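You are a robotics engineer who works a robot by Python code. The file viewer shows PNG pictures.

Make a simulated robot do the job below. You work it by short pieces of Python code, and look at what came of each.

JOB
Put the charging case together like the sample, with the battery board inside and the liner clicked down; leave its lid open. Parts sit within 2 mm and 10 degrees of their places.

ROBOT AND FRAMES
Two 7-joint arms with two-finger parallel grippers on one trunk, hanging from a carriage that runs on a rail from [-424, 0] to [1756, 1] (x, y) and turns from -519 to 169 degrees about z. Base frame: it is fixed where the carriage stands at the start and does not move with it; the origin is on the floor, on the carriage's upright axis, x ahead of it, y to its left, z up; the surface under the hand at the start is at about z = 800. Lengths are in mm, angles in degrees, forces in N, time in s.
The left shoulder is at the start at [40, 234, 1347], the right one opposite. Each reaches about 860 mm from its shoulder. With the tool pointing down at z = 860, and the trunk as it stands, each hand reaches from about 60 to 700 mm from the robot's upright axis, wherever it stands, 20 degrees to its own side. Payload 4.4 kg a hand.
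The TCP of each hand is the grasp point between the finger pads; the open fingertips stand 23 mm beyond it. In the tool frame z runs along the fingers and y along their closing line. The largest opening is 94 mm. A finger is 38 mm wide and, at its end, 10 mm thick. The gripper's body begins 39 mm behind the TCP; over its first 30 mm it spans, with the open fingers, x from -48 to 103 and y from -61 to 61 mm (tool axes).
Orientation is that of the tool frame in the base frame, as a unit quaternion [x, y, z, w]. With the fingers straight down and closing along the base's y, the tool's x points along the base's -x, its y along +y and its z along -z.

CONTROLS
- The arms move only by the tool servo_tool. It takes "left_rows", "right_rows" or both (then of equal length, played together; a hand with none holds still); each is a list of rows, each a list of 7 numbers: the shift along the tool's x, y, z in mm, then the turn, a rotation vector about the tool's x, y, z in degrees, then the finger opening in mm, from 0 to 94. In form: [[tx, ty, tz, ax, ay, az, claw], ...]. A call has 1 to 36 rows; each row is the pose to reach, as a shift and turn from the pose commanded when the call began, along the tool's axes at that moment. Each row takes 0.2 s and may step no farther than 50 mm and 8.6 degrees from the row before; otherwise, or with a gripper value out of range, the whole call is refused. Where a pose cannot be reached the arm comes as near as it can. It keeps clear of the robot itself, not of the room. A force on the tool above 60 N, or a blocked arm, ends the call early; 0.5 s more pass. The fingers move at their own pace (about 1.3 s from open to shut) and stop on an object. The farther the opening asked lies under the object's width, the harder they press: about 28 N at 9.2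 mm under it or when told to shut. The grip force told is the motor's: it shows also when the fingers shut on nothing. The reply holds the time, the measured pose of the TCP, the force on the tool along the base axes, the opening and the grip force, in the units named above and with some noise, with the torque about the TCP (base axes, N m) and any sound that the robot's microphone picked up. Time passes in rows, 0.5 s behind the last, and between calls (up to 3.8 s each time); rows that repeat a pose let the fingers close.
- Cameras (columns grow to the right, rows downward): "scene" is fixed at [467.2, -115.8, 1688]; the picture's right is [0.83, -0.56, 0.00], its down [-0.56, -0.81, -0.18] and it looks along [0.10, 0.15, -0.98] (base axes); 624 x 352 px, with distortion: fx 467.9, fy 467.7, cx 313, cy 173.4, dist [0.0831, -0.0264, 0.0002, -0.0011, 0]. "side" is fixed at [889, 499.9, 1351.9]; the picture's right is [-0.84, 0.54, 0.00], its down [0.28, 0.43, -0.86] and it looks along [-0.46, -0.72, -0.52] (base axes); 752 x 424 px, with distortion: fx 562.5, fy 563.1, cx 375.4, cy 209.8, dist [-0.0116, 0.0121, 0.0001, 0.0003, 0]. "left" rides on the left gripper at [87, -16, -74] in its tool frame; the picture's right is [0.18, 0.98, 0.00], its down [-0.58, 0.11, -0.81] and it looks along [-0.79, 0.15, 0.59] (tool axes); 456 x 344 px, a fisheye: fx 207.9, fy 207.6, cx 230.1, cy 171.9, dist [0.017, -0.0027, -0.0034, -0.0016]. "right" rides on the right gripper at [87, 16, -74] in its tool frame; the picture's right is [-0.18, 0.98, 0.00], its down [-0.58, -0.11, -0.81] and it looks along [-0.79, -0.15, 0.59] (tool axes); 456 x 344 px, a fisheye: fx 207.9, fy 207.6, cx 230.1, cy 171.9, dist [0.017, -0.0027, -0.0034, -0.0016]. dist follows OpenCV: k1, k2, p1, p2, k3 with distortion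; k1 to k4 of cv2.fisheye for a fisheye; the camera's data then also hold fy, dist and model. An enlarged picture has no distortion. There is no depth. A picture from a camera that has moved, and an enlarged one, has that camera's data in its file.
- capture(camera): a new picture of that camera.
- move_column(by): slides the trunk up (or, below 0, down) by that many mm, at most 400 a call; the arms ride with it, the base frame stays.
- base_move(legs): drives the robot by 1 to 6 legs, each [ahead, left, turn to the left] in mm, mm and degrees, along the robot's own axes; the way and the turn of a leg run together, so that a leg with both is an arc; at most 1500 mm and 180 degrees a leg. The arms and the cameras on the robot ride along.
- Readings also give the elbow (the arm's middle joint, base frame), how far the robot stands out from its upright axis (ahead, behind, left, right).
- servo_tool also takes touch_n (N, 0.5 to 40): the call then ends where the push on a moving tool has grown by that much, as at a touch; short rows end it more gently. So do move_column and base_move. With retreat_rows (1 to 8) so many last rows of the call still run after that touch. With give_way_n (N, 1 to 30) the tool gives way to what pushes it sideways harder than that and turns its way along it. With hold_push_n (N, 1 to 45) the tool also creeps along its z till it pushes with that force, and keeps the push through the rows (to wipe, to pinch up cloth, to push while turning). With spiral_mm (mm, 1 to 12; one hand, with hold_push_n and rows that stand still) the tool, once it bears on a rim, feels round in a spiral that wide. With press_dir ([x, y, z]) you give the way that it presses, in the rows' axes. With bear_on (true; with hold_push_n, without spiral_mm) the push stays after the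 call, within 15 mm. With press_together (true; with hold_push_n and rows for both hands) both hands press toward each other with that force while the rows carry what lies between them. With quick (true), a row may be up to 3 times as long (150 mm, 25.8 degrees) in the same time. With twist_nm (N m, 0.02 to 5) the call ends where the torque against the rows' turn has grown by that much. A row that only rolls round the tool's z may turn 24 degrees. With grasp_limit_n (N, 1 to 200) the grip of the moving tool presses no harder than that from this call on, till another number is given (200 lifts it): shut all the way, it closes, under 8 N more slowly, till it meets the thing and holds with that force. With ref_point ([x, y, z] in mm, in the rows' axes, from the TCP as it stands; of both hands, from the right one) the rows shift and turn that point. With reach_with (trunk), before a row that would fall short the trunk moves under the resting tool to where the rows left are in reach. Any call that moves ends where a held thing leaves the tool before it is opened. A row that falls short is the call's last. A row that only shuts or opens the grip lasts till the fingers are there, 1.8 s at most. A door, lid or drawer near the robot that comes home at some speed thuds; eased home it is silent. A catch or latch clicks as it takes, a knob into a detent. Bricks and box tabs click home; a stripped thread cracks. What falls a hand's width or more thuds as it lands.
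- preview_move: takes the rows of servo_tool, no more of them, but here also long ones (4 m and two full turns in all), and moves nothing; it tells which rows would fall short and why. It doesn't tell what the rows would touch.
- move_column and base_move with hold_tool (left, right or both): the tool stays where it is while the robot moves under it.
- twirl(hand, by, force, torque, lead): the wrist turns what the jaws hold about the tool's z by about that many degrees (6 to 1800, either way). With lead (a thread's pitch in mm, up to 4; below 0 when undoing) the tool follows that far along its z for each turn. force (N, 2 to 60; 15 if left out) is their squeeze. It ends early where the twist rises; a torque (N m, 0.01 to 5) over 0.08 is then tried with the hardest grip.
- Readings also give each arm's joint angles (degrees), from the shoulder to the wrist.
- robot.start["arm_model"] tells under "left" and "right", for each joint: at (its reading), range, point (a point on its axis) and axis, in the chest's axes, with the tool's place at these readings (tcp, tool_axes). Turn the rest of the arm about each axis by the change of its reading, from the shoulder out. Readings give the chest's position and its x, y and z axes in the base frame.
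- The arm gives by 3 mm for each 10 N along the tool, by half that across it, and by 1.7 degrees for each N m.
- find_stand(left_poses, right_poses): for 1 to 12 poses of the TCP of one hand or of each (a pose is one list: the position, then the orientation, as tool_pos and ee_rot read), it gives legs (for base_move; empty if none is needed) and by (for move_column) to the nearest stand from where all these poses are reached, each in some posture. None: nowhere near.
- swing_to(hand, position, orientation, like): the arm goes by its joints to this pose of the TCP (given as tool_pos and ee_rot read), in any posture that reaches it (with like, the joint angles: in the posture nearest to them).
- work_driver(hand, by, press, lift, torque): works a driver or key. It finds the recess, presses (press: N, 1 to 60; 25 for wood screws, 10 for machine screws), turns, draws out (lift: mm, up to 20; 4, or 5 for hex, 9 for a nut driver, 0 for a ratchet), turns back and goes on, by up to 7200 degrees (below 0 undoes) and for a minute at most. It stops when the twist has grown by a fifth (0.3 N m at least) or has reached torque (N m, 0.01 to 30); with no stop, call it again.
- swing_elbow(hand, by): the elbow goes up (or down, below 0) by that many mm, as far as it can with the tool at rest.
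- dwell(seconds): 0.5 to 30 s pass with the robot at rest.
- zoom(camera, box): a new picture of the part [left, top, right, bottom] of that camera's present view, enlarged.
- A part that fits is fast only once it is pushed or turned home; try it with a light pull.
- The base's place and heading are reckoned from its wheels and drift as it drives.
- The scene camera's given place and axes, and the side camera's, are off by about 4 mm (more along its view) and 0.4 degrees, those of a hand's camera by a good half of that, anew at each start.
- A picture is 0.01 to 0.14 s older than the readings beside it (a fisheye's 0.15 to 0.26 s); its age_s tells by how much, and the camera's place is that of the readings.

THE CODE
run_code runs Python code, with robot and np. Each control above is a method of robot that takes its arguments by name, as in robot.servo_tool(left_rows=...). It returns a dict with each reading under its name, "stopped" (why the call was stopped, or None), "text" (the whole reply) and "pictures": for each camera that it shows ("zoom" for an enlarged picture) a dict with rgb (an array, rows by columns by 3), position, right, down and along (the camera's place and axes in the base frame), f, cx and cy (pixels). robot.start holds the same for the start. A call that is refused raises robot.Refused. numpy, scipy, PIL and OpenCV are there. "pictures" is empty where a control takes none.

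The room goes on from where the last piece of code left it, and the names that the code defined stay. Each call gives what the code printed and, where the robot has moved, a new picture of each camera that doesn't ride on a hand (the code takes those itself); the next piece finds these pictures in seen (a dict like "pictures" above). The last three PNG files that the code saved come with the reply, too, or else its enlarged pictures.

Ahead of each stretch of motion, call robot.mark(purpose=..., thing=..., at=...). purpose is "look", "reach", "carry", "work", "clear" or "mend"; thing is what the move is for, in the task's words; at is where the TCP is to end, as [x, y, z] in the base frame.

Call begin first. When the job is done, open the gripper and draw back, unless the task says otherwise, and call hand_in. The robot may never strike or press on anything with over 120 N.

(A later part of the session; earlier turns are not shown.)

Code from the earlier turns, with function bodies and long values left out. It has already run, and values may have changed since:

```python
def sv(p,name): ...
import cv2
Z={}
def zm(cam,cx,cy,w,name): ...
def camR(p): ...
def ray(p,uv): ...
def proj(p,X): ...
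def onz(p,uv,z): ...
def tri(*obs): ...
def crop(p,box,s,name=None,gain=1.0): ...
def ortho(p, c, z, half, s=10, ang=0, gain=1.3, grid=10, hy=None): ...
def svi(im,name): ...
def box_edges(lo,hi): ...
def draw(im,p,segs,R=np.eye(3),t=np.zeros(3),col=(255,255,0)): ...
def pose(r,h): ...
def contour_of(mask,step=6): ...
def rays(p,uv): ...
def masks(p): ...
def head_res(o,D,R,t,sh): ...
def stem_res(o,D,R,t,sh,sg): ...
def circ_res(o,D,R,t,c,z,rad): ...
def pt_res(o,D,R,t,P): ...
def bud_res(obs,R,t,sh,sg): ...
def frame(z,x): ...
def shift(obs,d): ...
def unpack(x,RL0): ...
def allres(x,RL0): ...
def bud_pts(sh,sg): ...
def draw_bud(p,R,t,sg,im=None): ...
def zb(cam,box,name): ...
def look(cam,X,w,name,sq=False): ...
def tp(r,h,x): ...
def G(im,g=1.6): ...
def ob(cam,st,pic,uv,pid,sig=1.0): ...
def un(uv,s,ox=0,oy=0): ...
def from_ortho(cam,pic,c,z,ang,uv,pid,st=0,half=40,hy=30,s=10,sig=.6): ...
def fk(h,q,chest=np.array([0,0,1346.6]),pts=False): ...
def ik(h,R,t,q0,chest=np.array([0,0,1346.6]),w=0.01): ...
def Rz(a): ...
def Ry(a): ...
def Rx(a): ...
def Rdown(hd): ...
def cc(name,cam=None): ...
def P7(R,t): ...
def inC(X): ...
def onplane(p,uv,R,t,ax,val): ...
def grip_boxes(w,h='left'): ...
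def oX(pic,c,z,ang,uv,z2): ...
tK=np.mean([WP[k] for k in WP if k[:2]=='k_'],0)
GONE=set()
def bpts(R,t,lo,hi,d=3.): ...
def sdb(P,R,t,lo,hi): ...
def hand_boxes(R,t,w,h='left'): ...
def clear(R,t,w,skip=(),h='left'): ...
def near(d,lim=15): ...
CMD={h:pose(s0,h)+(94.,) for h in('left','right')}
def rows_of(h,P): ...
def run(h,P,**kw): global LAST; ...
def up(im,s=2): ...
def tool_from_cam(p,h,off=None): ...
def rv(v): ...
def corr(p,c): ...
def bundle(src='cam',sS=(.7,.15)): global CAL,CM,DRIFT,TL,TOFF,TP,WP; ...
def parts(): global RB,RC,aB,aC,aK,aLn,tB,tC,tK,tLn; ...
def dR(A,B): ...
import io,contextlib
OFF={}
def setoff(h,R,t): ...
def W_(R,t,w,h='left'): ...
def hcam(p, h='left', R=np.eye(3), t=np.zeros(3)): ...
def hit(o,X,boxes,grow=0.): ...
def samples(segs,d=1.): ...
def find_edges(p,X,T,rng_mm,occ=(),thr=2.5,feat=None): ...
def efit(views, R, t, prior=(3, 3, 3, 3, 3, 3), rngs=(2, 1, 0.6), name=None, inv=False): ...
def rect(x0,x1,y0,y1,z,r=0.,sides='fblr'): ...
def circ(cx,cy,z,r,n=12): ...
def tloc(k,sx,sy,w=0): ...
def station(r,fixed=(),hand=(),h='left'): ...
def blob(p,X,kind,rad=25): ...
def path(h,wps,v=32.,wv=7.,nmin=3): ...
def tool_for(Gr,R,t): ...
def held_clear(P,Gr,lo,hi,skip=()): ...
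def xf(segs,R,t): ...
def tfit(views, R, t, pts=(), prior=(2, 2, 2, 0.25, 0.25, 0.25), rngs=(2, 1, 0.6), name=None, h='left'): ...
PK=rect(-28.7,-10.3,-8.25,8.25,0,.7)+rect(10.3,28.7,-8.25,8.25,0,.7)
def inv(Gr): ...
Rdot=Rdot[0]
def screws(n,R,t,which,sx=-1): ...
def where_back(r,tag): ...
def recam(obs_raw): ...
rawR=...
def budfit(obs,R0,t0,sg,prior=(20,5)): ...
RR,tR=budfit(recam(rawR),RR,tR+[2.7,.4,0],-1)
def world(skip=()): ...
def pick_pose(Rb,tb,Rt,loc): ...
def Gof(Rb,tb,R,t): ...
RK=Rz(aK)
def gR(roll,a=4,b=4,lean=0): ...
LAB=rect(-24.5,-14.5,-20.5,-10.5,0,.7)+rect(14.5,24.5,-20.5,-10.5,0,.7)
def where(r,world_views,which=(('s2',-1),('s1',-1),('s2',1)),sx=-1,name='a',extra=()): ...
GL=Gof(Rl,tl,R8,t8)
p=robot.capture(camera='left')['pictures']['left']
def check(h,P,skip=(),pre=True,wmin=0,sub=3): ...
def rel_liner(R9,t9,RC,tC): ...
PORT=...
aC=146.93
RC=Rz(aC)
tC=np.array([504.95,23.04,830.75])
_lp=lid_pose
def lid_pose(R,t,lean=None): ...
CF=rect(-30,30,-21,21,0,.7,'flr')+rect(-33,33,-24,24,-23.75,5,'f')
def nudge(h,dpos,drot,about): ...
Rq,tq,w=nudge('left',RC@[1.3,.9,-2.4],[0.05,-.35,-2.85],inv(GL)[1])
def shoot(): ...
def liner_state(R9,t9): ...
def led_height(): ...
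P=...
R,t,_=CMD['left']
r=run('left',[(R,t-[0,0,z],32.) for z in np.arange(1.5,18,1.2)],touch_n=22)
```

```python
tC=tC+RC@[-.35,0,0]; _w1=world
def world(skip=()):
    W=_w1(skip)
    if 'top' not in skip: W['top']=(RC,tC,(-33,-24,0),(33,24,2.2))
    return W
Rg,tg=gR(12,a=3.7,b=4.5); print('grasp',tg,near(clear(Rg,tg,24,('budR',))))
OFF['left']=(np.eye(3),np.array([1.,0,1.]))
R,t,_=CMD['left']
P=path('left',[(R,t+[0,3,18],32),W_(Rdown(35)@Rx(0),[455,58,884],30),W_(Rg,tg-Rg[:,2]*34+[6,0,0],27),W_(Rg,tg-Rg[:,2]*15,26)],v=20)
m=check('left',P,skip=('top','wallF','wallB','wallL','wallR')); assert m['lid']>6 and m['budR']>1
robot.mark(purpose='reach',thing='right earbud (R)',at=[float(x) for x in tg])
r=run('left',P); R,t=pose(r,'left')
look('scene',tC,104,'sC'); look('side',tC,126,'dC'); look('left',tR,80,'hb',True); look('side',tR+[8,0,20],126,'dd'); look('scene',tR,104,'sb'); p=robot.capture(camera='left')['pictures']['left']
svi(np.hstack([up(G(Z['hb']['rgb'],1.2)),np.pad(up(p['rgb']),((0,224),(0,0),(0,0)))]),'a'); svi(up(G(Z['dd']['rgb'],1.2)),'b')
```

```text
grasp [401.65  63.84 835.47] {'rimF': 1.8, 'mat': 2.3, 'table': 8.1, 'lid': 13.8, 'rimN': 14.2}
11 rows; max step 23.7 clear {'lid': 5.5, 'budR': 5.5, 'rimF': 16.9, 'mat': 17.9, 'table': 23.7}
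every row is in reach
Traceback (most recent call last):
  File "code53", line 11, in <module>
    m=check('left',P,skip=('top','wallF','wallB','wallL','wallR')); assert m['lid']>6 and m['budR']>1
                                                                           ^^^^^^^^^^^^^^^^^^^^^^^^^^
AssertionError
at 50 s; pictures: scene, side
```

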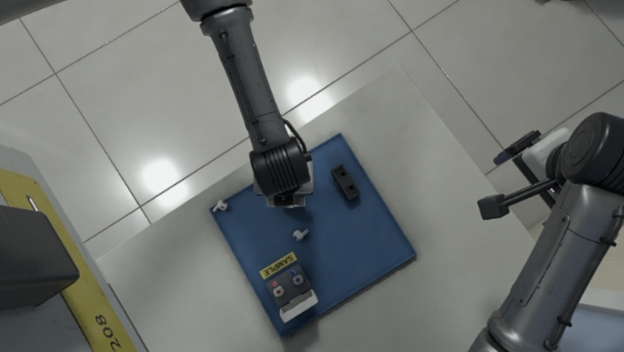

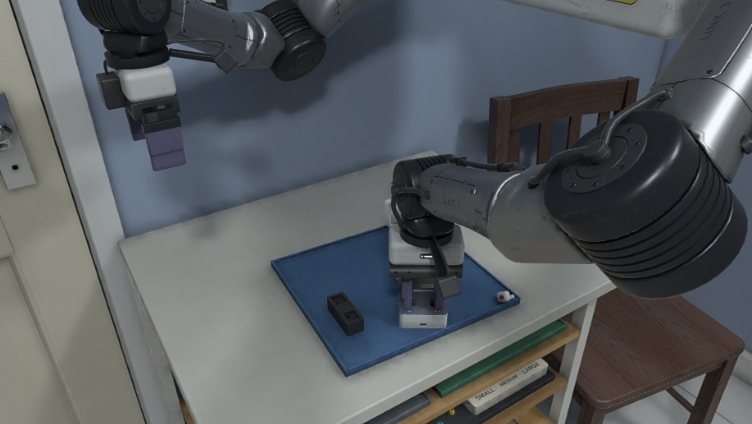

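```python
R,t,_=CMD['left']
P=path('left',[(R,t+[2,12,18],32),W_(Rdown(37),[460,70,884],30),W_(Rg,tg-Rg[:,2]*34+[6,0,0],27),W_(Rg,tg-Rg[:,2]*13,26)],v=20)
m=check('left',P,skip=('top','wallF','wallB','wallL','wallR')); assert m['lid']>6 and m['budR']>1
robot.mark(purpose='reach',thing='right earbud (R)',at=[float(x) for x in tg])
r=run('left',P); R,t=pose(r,'left')
look('scene',tC,104,'sC'); look('side',tC,126,'dC'); look('left',tR,80,'hb',True); look('side',tR+[8,0,20],126,'dd'); look('scene',tR,104,'sb'); p=robot.capture(camera='left')['pictures']['left']
svi(np.hstack([up(G(Z['hb']['rgb'],1.2)),np.pad(up(p['rgb']),((0,224),(0,0),(0,0)))]),'a'); svi(up(G(Z['dd']['rgb'],1.2)),'b')
```

```text
12 rows; max step 21.4 clear {'budR': 3.7, 'lid': 7.9, 'rimF': 14.9, 'mat': 15.9, 'table': 21.7, 'rimN': 24.3}
every row is in reach
stopped: None | pos [404.8  60.7 848.8] err [ 1.31 -0.76 -0.42] rot err [-0.36  0.03 -0.35] | F [0.7, 0.7, -0.2] T [0.0, 0.02, -0.02] w 26.4 g 0.2 | q [61.4, 12.0, -129.2, 114.7, 51.0, -74.6, -40.6] chest [202.2, 0.3, 1346.7]
  > left joints allow a turn about the tool's z of: [140.0, -310.0]
at 53 s; pictures: scene, side, a.png, b.png
```

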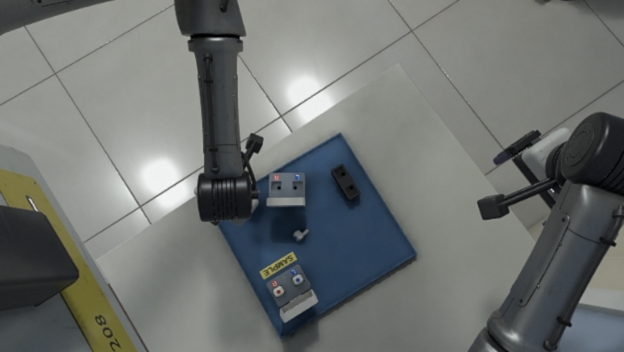

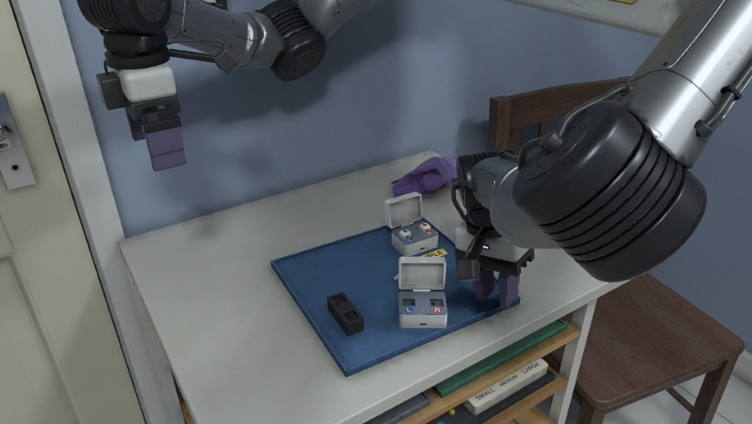

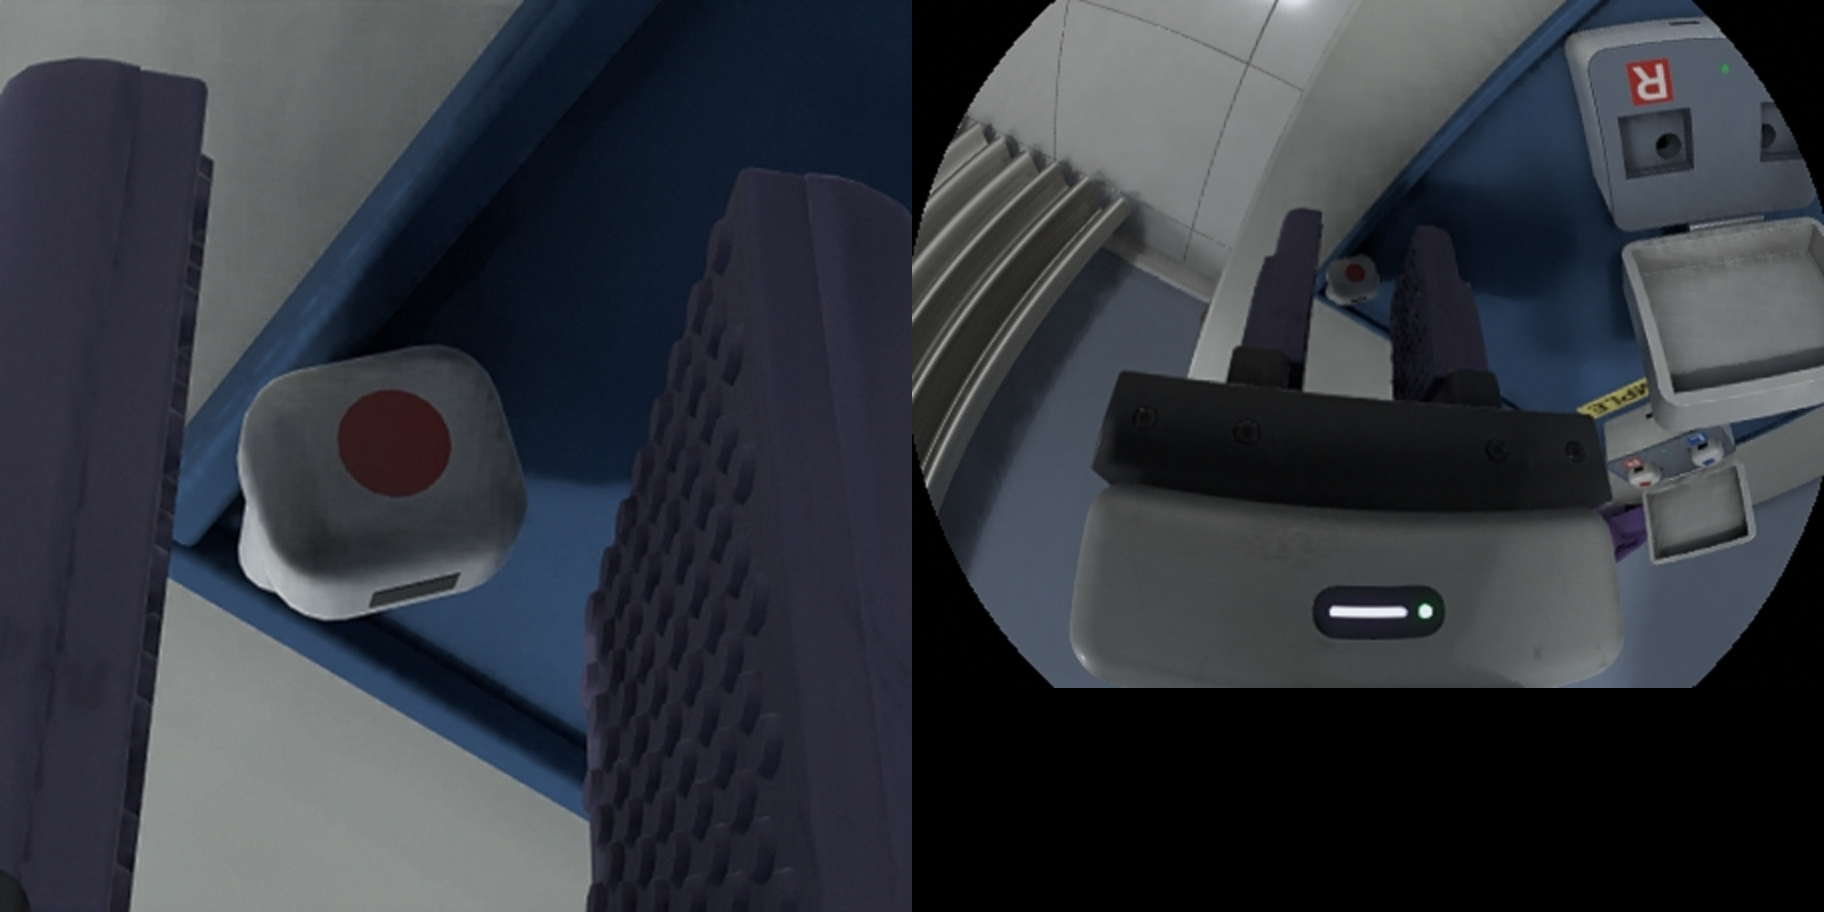

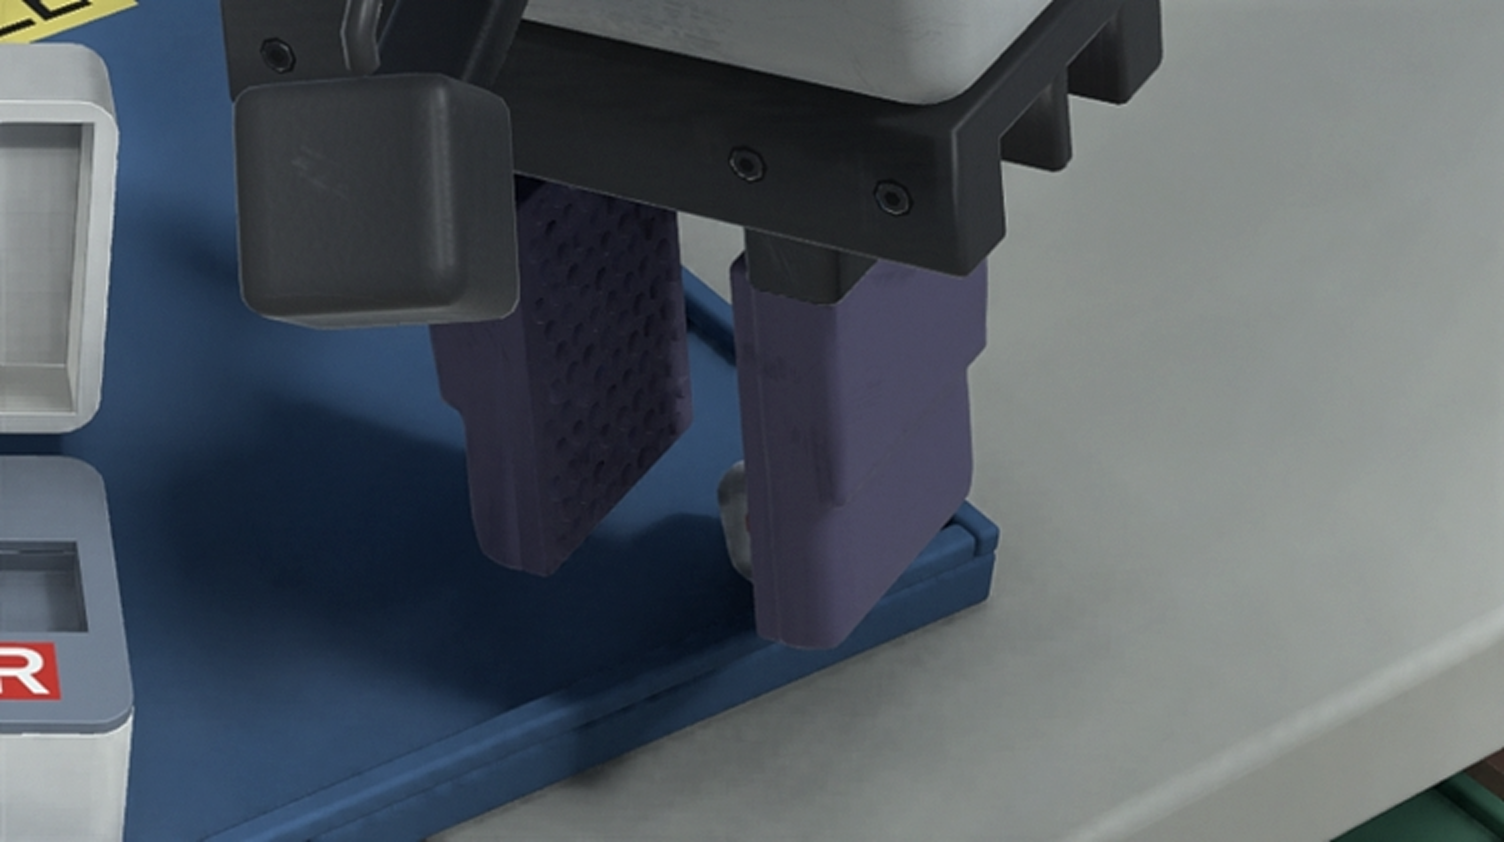

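```python
def fit_top(name=None,occ=()):
    global RC,tC,aC,tTop
    Rq,tq=efit([(cc('sC'),PK+LAB,occ),(cc('dC'),PK+LAB,occ)],RC,tC+[0,0,2.2],prior=(2,2,.5,.02,.02,2),rngs=(1.2,.6,.4),name=name)
    aC=np.degrees(np.arctan2(Rq[1,0],Rq[0,0])); RC=Rz(aC); tTop=tq; tC=np.r_[tq[:2],830.75]; print('liner top',tTop,aC)
fit_top()
look('left',tTop+RC@[19.5,-5,0],90,'hc',True); R,t=pose(r,'left')
fx=[('dd',un(uv,2),tloc(k,sx,sy,26.4)) for k,sx,sy,uv in [('s2',1,1,(278,54)),('s1',1,-1,(746,164)),('s2',1,-1,(892,198)),('pad',1,1,(548,574)),('pad',-1,1,(691,423)),('pad',1,-1,(757,634))]]
hd=[('hb',blob(hcam(Z['hb'],'left',R,t),Rdot,'r',40),Rdot),('hc',blob(hcam(Z['hc'],'left',R,t),tTop+RC@[0,-17,0],'g',40),tTop+RC@[0,-17,.15])]
Rh,th=station(r,fx,hd); Rh,th=tfit([('hc',xf(PK+LAB,RC,tTop),())],Rh,th,fx+hd,rngs=(.8,.5,.3),name='a')
ph=hcam(Z['hb'],'left',Rh,th)
def dot_contour(p,X,kind):
    u,v=blob(p,X,kind,40); im=cv2.GaussianBlur(p['rgb'].astype(np.float32),(0,0),.7); im=cv2.resize(im,None,fx=3,fy=3,interpolation=cv2.INTER_CUBIC); r_,g,b=im[...,0],im[...,1],im[...,2]
    F={'r':r_-(g+b)/2,'b':b-(r_+g)/2}[kind]; U,V=int(u*3+1),int(v*3+1); n,lab=cv2.connectedComponents((F>np.median(F[V-5:V+6,U-5:U+6])*.5).astype(np.uint8))
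    return (contour_of(lab==lab[V,U],12)+.5)/3-.5
def clicks(p,kind,L,s=2): return (kind,rays(p,[un(u,s) for u in L]))
oh=[clicks(ph,'head',[(238,460),(247,412),(275,378),(350,357),(430,345),(470,355),(500,395),(522,470),(526,515),(505,565),(470,588),(400,608),(330,620),(295,608)]),clicks(ph,'win',[(372,595),(461,573),(456,587),(369,608)]),('dot',rays(ph,dot_contour(ph,Rdot,'r'))),clicks(ph,'stem',[(241,530)]),clicks(ph,'end',[(243,572),(265,591)])]
RR,tR=budfit(recam(rawR)+oh,RR,tR,-1); print('bud in tool',Rh.T@(tR-th),'true-cmd',th-CMD['left'][1],dR(Rh,CMD['left'][0]))
svi(np.vstack([up(Z['sC']['rgb'],2.41)[:,:1503],up(Z['dC']['rgb'])[:,:1503]]),'b')
```

```text
efit n [189, 192] med res 0.25 dx [-0.03  0.08 -0.14 -0.    0.   -0.55] sd [0.02 0.02 0.03 0.02 0.02 0.05]
liner top [505.22  22.76 832.81] 146.3828281107501
true-read [-0.32  1.19 -0.26  0.16  0.27  0.02] res [ 0.58  0.44  0.13 -0.16 -0.46 -0.23 -0.2   0.22  1.74 -2.74  2.05 -0.01 -2.23  2.28 -0.73 -0.31]
  tfit n [166] med res 0.25 pts [ 0.32  0.37 -0.03 -0.06 -0.44 -0.11  0.19 -0.08  1.6  -2.41  1.75 -0.25 -1.27  1.45 -0.31 -0.09] dx [ 0.03  0.08  0.16 -0.02  0.12 -0.01] sd [0.04 0.05 0.05 0.04 0.04 0.03]
  budfit rms 0.095 dx [ 0.17  0.12  0.02  0.02 -0.02 -0.13] sd [0.44 0.2  0.23 0.03 0.03 0.05]
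bud in tool [-17.15   0.05  32.25] true-cmd [ 1.02  0.52 -0.53] [-0.22  0.42 -0.34]
at 53 s; pictures: a.png, b.png
```

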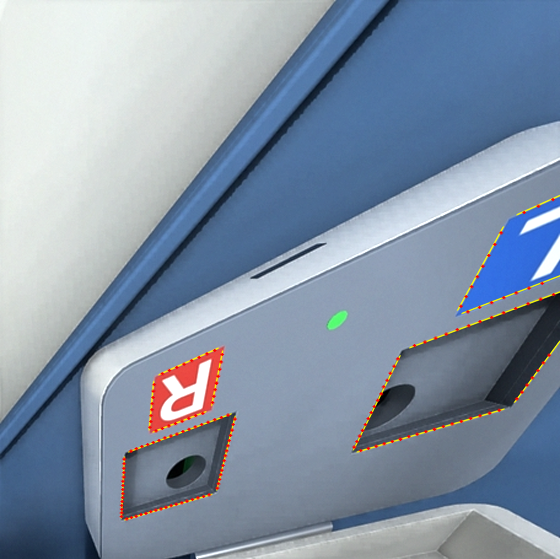

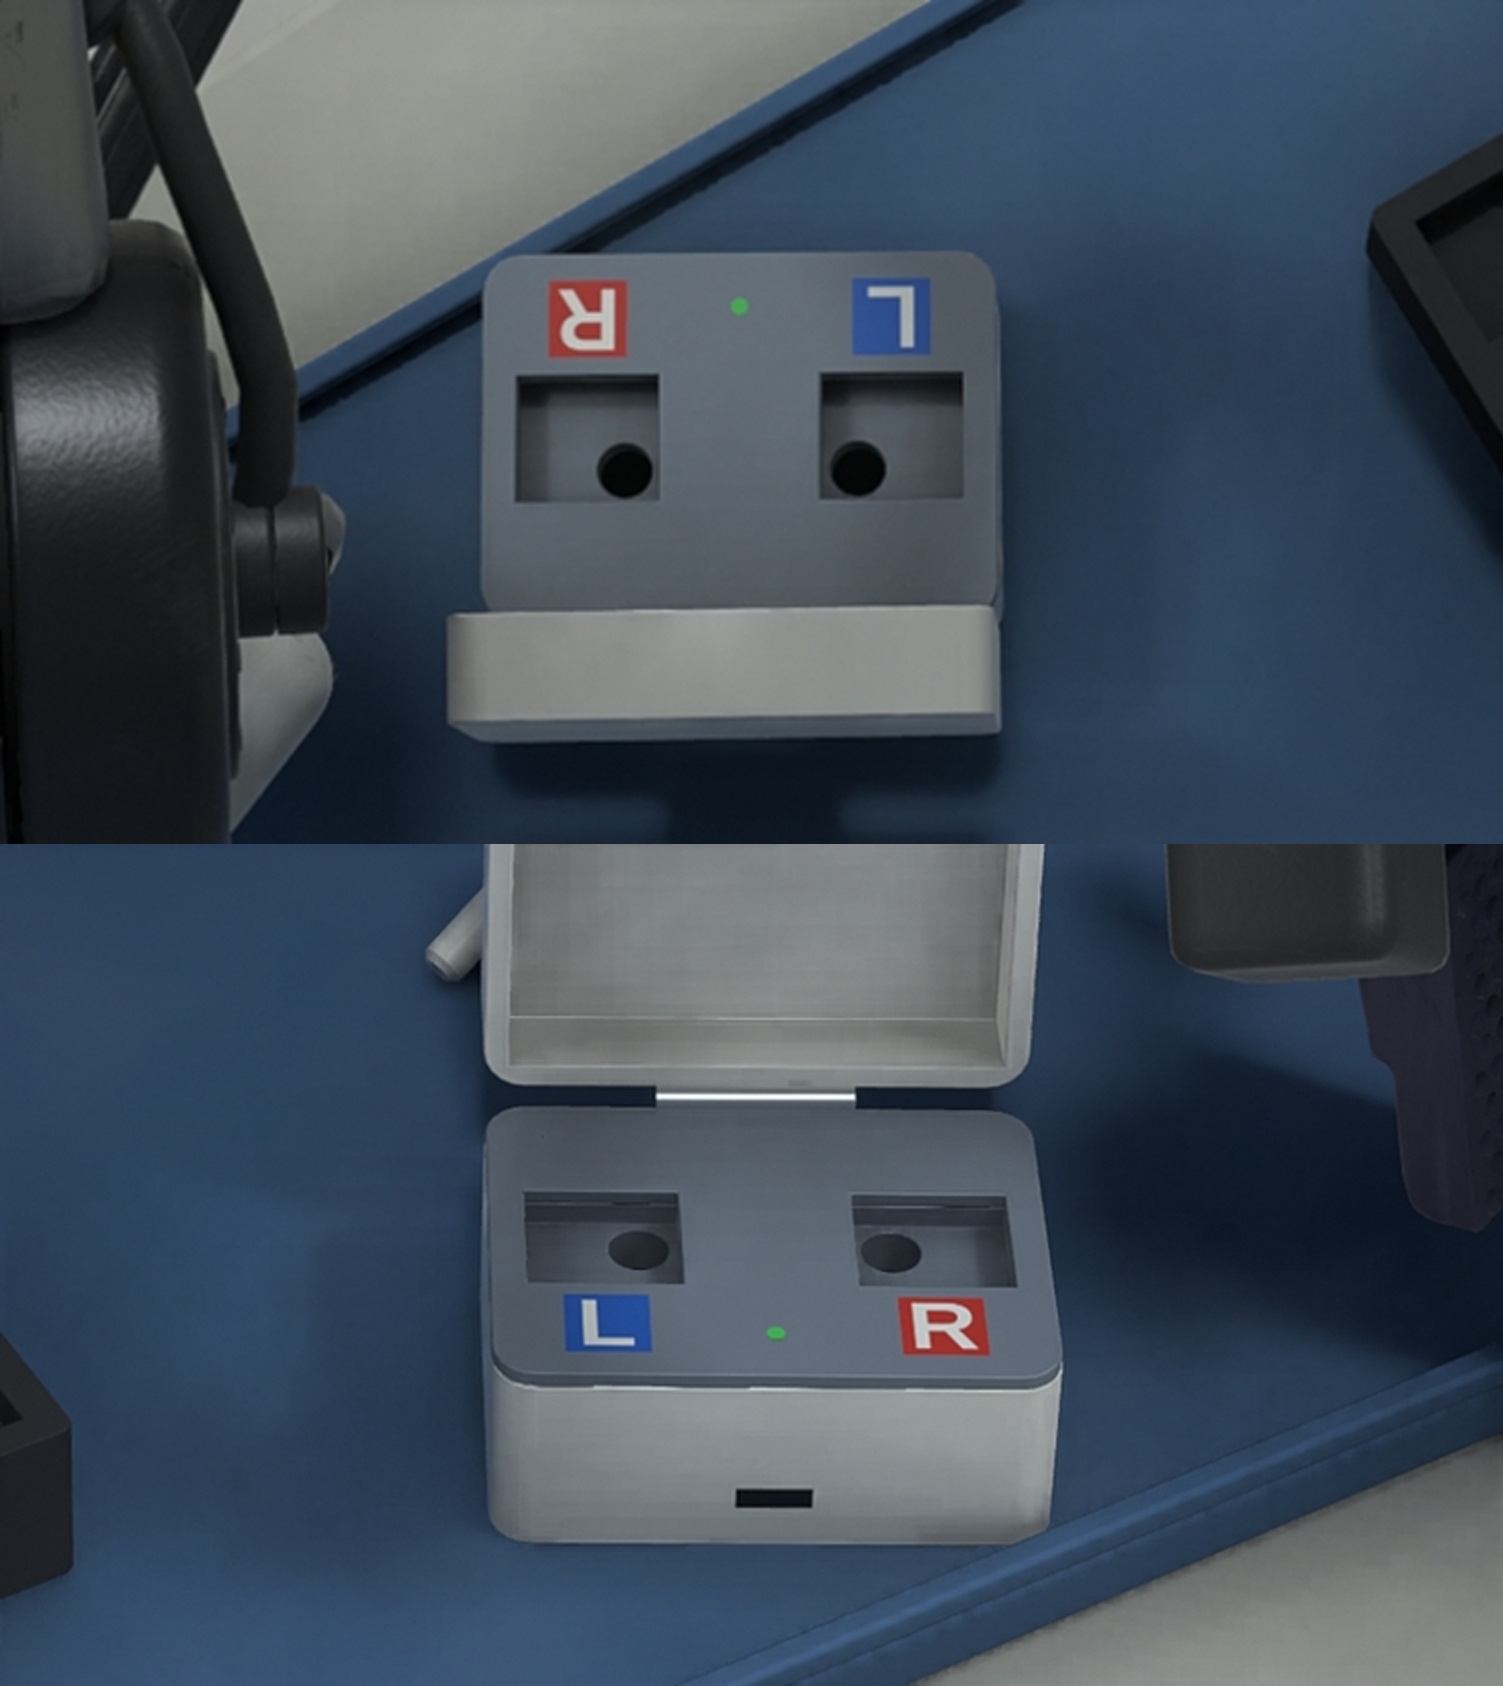

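```python
Rg,tg=gR(12,a=4,b=4.5); OFF['left']=(CMD['left'][0]@Rg.T,CMD['left'][1]-th)
r=run('left',path('left',[W_(Rg,tg,23)],v=6),touch_n=3)
def hand_at_R(Rh,th):
    look('left',tR,80,'hb',True); look('side',tR+[8,0,14],126,'dd'); look('left',tTop+RC@[19.5,-5,0],90,'hc',True)
    for rg in [(1.5,.8),(.5,.3)]:
        pts=screws('dd',Rh,th,(('s2',1),('s1',-1),('s2',-1)),1)+[('hc',blob(hcam(Z['hc'],'left',Rh,th),tTop+RC@[0,-17,0],'g',40),tTop+RC@[0,-17,.15])]
        Rh,th=tfit([('hc',xf(PK+LAB,RC,tTop),())],Rh,th,pts,rngs=rg)
    return Rh,th
Rh,th=hand_at_R(Rh,tg); ph=hcam(Z['hb'],'left',Rh,th)
print('bud in tool',Rh.T@(tR-th),'dot off',blob(ph,Rdot,'r',40)-proj(ph,Rdot)[0],near(clear(Rh,th,23,('budR',))))
svi(draw_bud(crop(ph,(0,0,456,456),2,gain=1.4),RR,tR,-1),'a'); svi(up(G(Z['dd']['rgb'],1.2)),'b')
```

```text
stopped: None | pos [401.5  63.6 836.2] err [1.14 0.41 0.34] rot err [-0.25  0.16 -0.33] | F [-0.4, 0.4, 0.2] T [0.01, -0.03, -0.01] w 23.3 g 0.0 | q [59.4, 12.5, -129.0, 113.1, 49.4, -74.6, -41.5] chest [202.2, 0.3, 1346.3]
  > left joints allow a turn about the tool's z of: [140.0, -310.0]
  tfit n [123] med res 0.15 pts [ 0.26 -0.18  0.2   0.06 -0.36 -0.05 -0.06 -0.09] dx [-0.18 -0.15  0.26 -0.24 -0.1   0.22] sd [0.06 0.21 0.26 0.1  0.15 0.11]
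  tfit n [124] med res 0.25 pts [ 0.11 -0.21  0.23  0.04 -0.24  0.03 -0.02 -0.04] dx [-0.03 -0.12 -0.09 -0.03 -0.03  0.06] sd [0.06 0.21 0.26 0.1  0.15 0.11]
bud in tool [-14.58  -0.23  18.81] dot off [ 5.67 -0.38] {'rimF': 2.0, 'mat': 2.4, 'table': 8.2, 'rimN': 13.6, 'lid': 13.7}
at 54 s; pictures: scene, side, a.png, b.png
```

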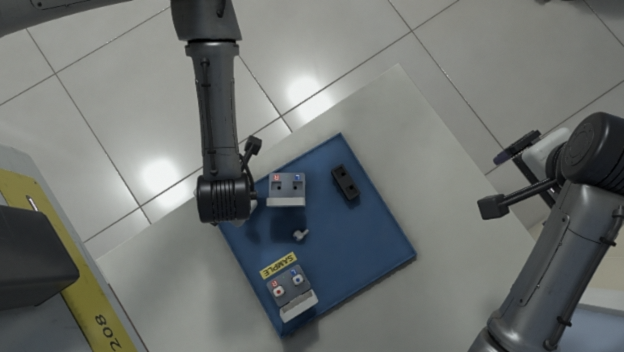

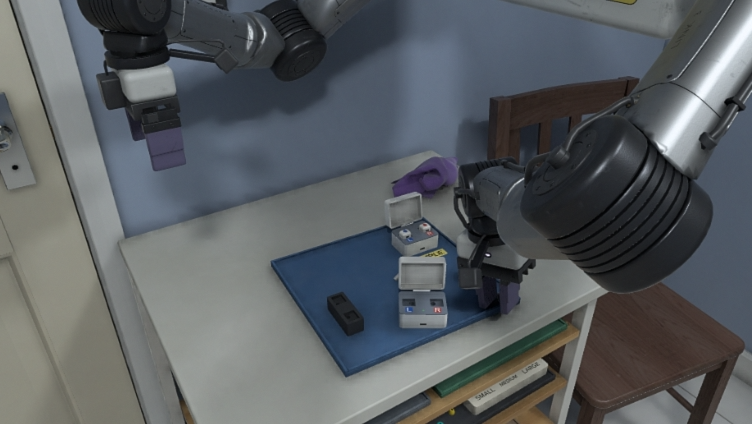

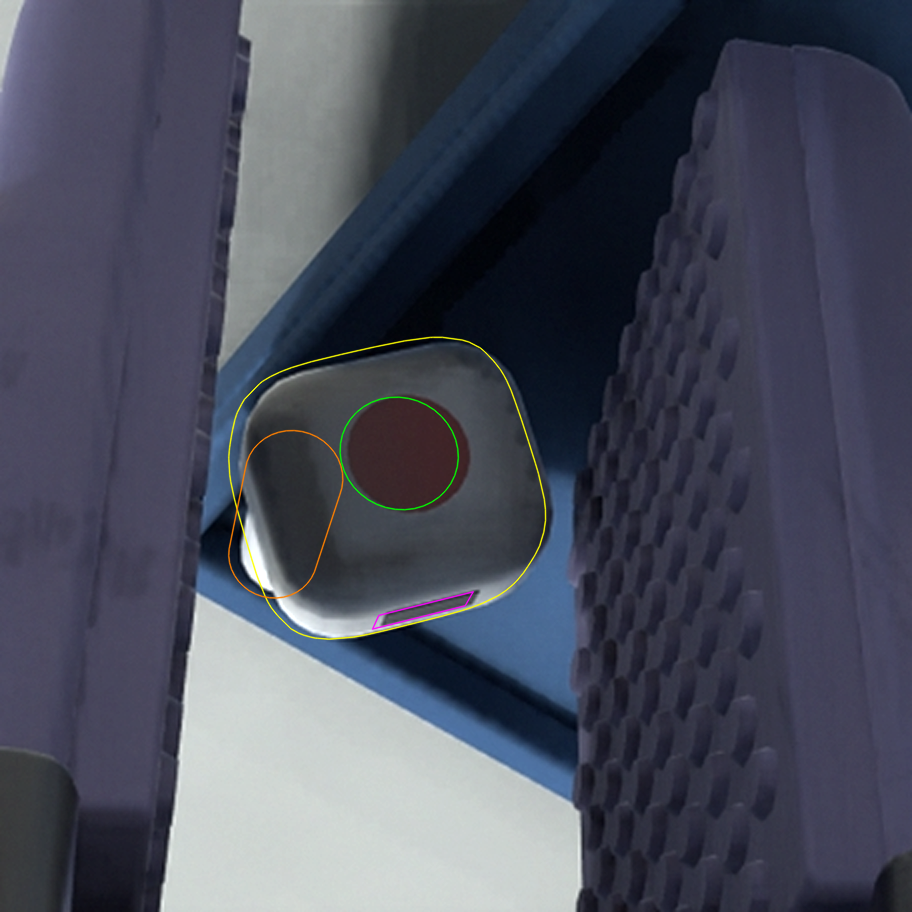

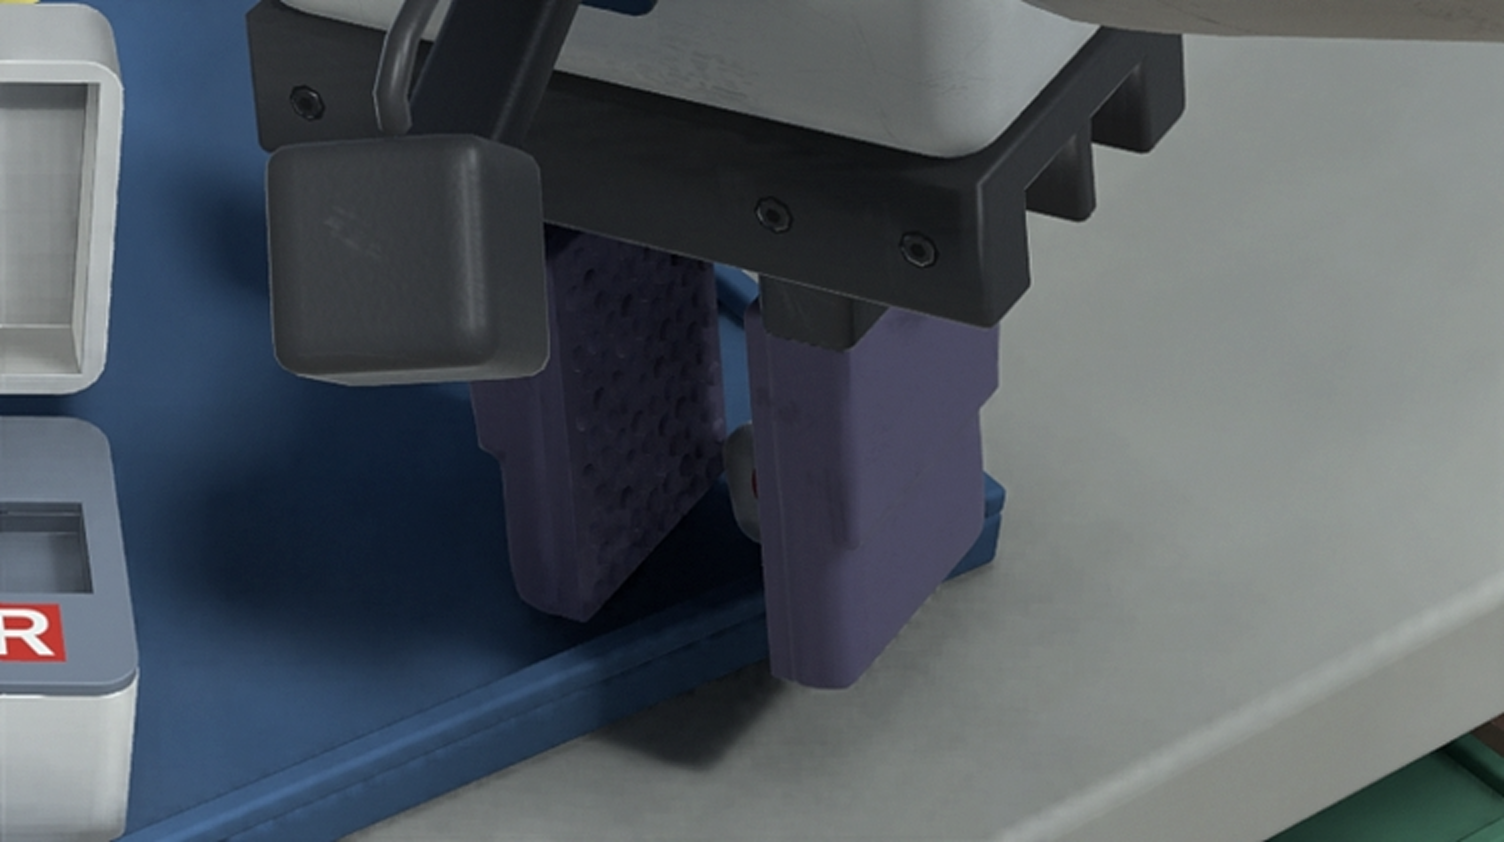

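```python
R,t,_=CMD['left']
r=run('left',[(R,t,0.)],grasp_limit_n=7.8)
Rh,th=hand_at_R(Rh,th); ph=hcam(Z['hb'],'left',Rh,th)
svi(draw_bud(crop(ph,(0,0,456,456),2,gain=1.6),RR,tR,-1),'a')
```

```text
stopped: None | pos [401.4  63.5 836.2] err [1.04 0.31 0.34] rot err [-0.36  0.03 -0.35] | F [0.0, -0.1, 0.1] T [-0.02, -0.01, 0.03] w 18.9 g 4.2 | q [59.3, 12.5, -129.0, 113.1, 49.4, -74.5, -41.5] chest [202.1, 0.3, 1346.3]
  > left_mean force: [0.43, 0.13, -0.16]
  > right_mean force: [0.13, 0.27, -0.02]
  > left joints allow a turn about the tool's z of: [140.0, -310.0]
  tfit n [122] med res 0.15 pts [ 0.1  -0.31 -0.34  0.3   0.1  -0.08 -0.1   0.03] dx [-0.22 -0.42 -0.35  0.09 -0.04  0.01] sd [0.06 0.21 0.26 0.1  0.14 0.11]
  tfit n [123] med res 0.03 pts [ 0.17 -0.19 -0.27  0.21 -0.01 -0.07 -0.07  0.08] dx [-0.01 -0.05 -0.07  0.02 -0.04  0.03] sd [0.06 0.21 0.26 0.1  0.14 0.11]
at 55 s; pictures: scene, side, a.png
```

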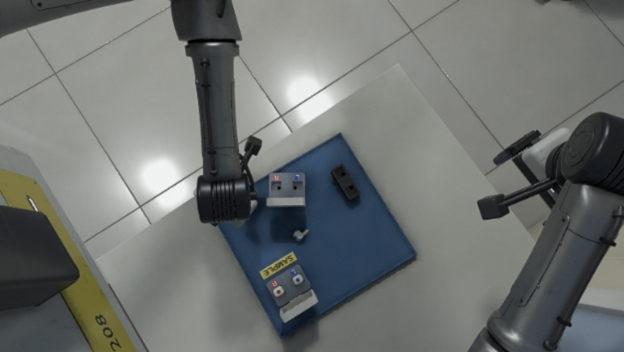

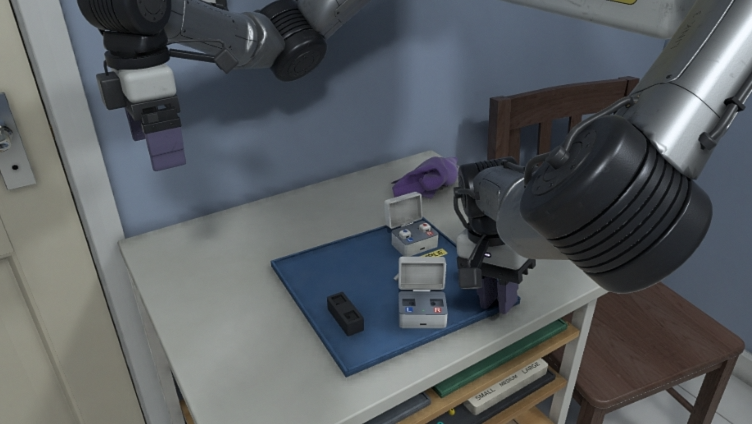

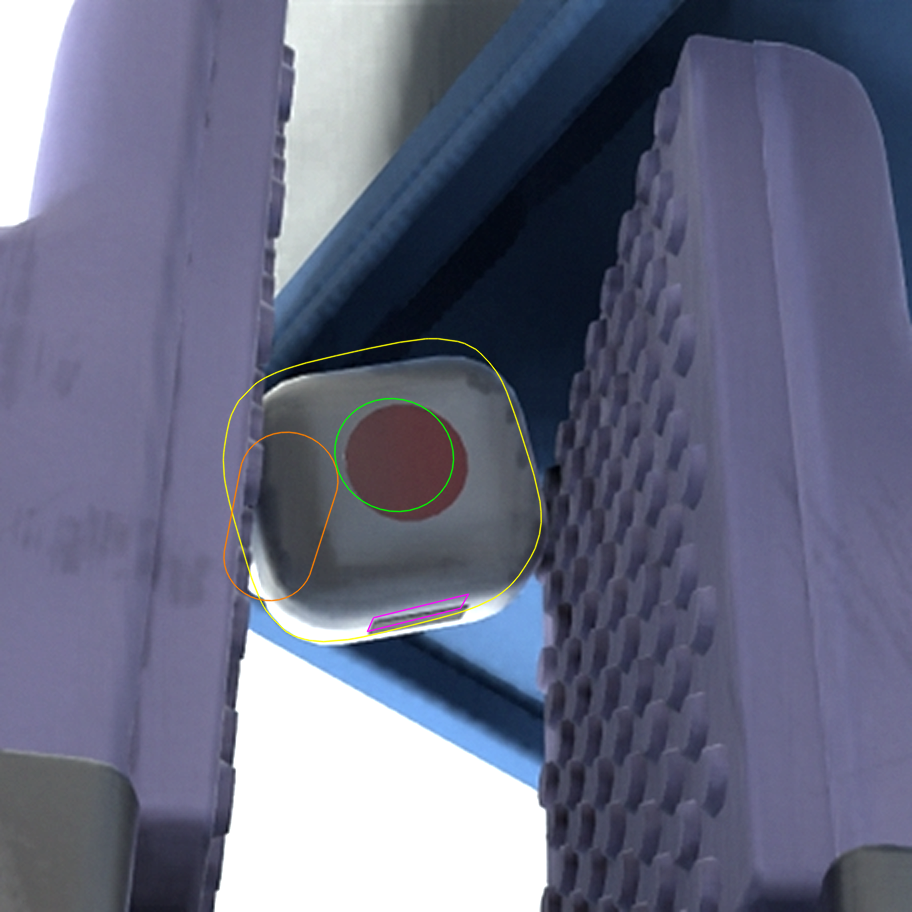

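```python
GONE.add('budR'); GRb=Gof(RR,tR,Rh,th); bl=inv(GRb)[1]; seatR=tTop+RC@[19.5,0,1.6]; seatL=tTop+RC@[-19.5,0,1.6]
def atbud(R,X,w=0.): return (R,np.array(X,float)-R@bl,w)
R,t,_=CMD['left']
P=path('left',[(R,t+[1,0,12],0),atbud(Rdown(45),[395,68,853]),atbud(Rdown(145),[428,76,868])],v=14,wv=8.3)
m=check('left',P,wmin=19,skip=('mat','rimF','table'))
Rf,tf=tool_for((Rz(4)@GRb[0],Rz(4)@GRb[1]),RC,seatR+[0,0,22]); sv_=CMD['left']; CMD['left']=P[-1]
P2=path('left',[atbud(Rdown(190)@Ry(22),[458,62,872]),(Rf,tf+[0,1,6],0),(Rf,tf,0)],v=14,wv=8); CMD['left']=sv_
print(len(P2),robot.preview_move(left_rows=rows_of('left',P[::2]+P2))['text'])
robot.mark(purpose='carry',thing='right earbud (R)',at=[float(x) for x in tf-[0,0,18]])
r=run('left',P,grasp_limit_n=10); R,t=pose(r,'left')
look('left',t+R@bl,64,'hb',True); look('side',t+R@[-10,0,-8],126,'dd'); look('scene',t+R@bl,104,'sb'); p=robot.capture(camera='left')['pictures']['left']
svi(np.hstack([up(G(Z['hb']['rgb'],1.2)),np.pad(up(p['rgb']),((0,224),(0,0),(0,0)))]),'a'); svi(up(G(Z['dd']['rgb'],1.2)),'b')
```

```text
20 rows; max step 9.6 clear {'rimN': 14.1, 'lid': 14.4}
every row is in reach
17 left hand would fall short: row 22, 23, 24, 25, 26, 27 (row 22: joint 3, 7 at its end (1 is at the shoulder); short by 2.0 mm and 59.0 degrees; another posture of the arm reaches the last pose; with reach_with the robot looks for a place from which the rows are in reach)
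stopped: None | pos [417.5  84.7 887.3] err [ 0.77 -0.01  0.86] rot err [ 0.25  0.04 -0.28] | F [-0.3, 0.2, -0.1] T [-0.01, 0.02, 0.01] w 18.7 g 8.3 | q [34.4, 32.7, -94.3, 125.5, 32.1, -90.7, 59.3] chest [202.1, 0.4, 1346.3]
  > left joints allow a turn about the tool's z of: [270.0, -190.0]
at 60 s; pictures: scene, side, a.png, b.png
```

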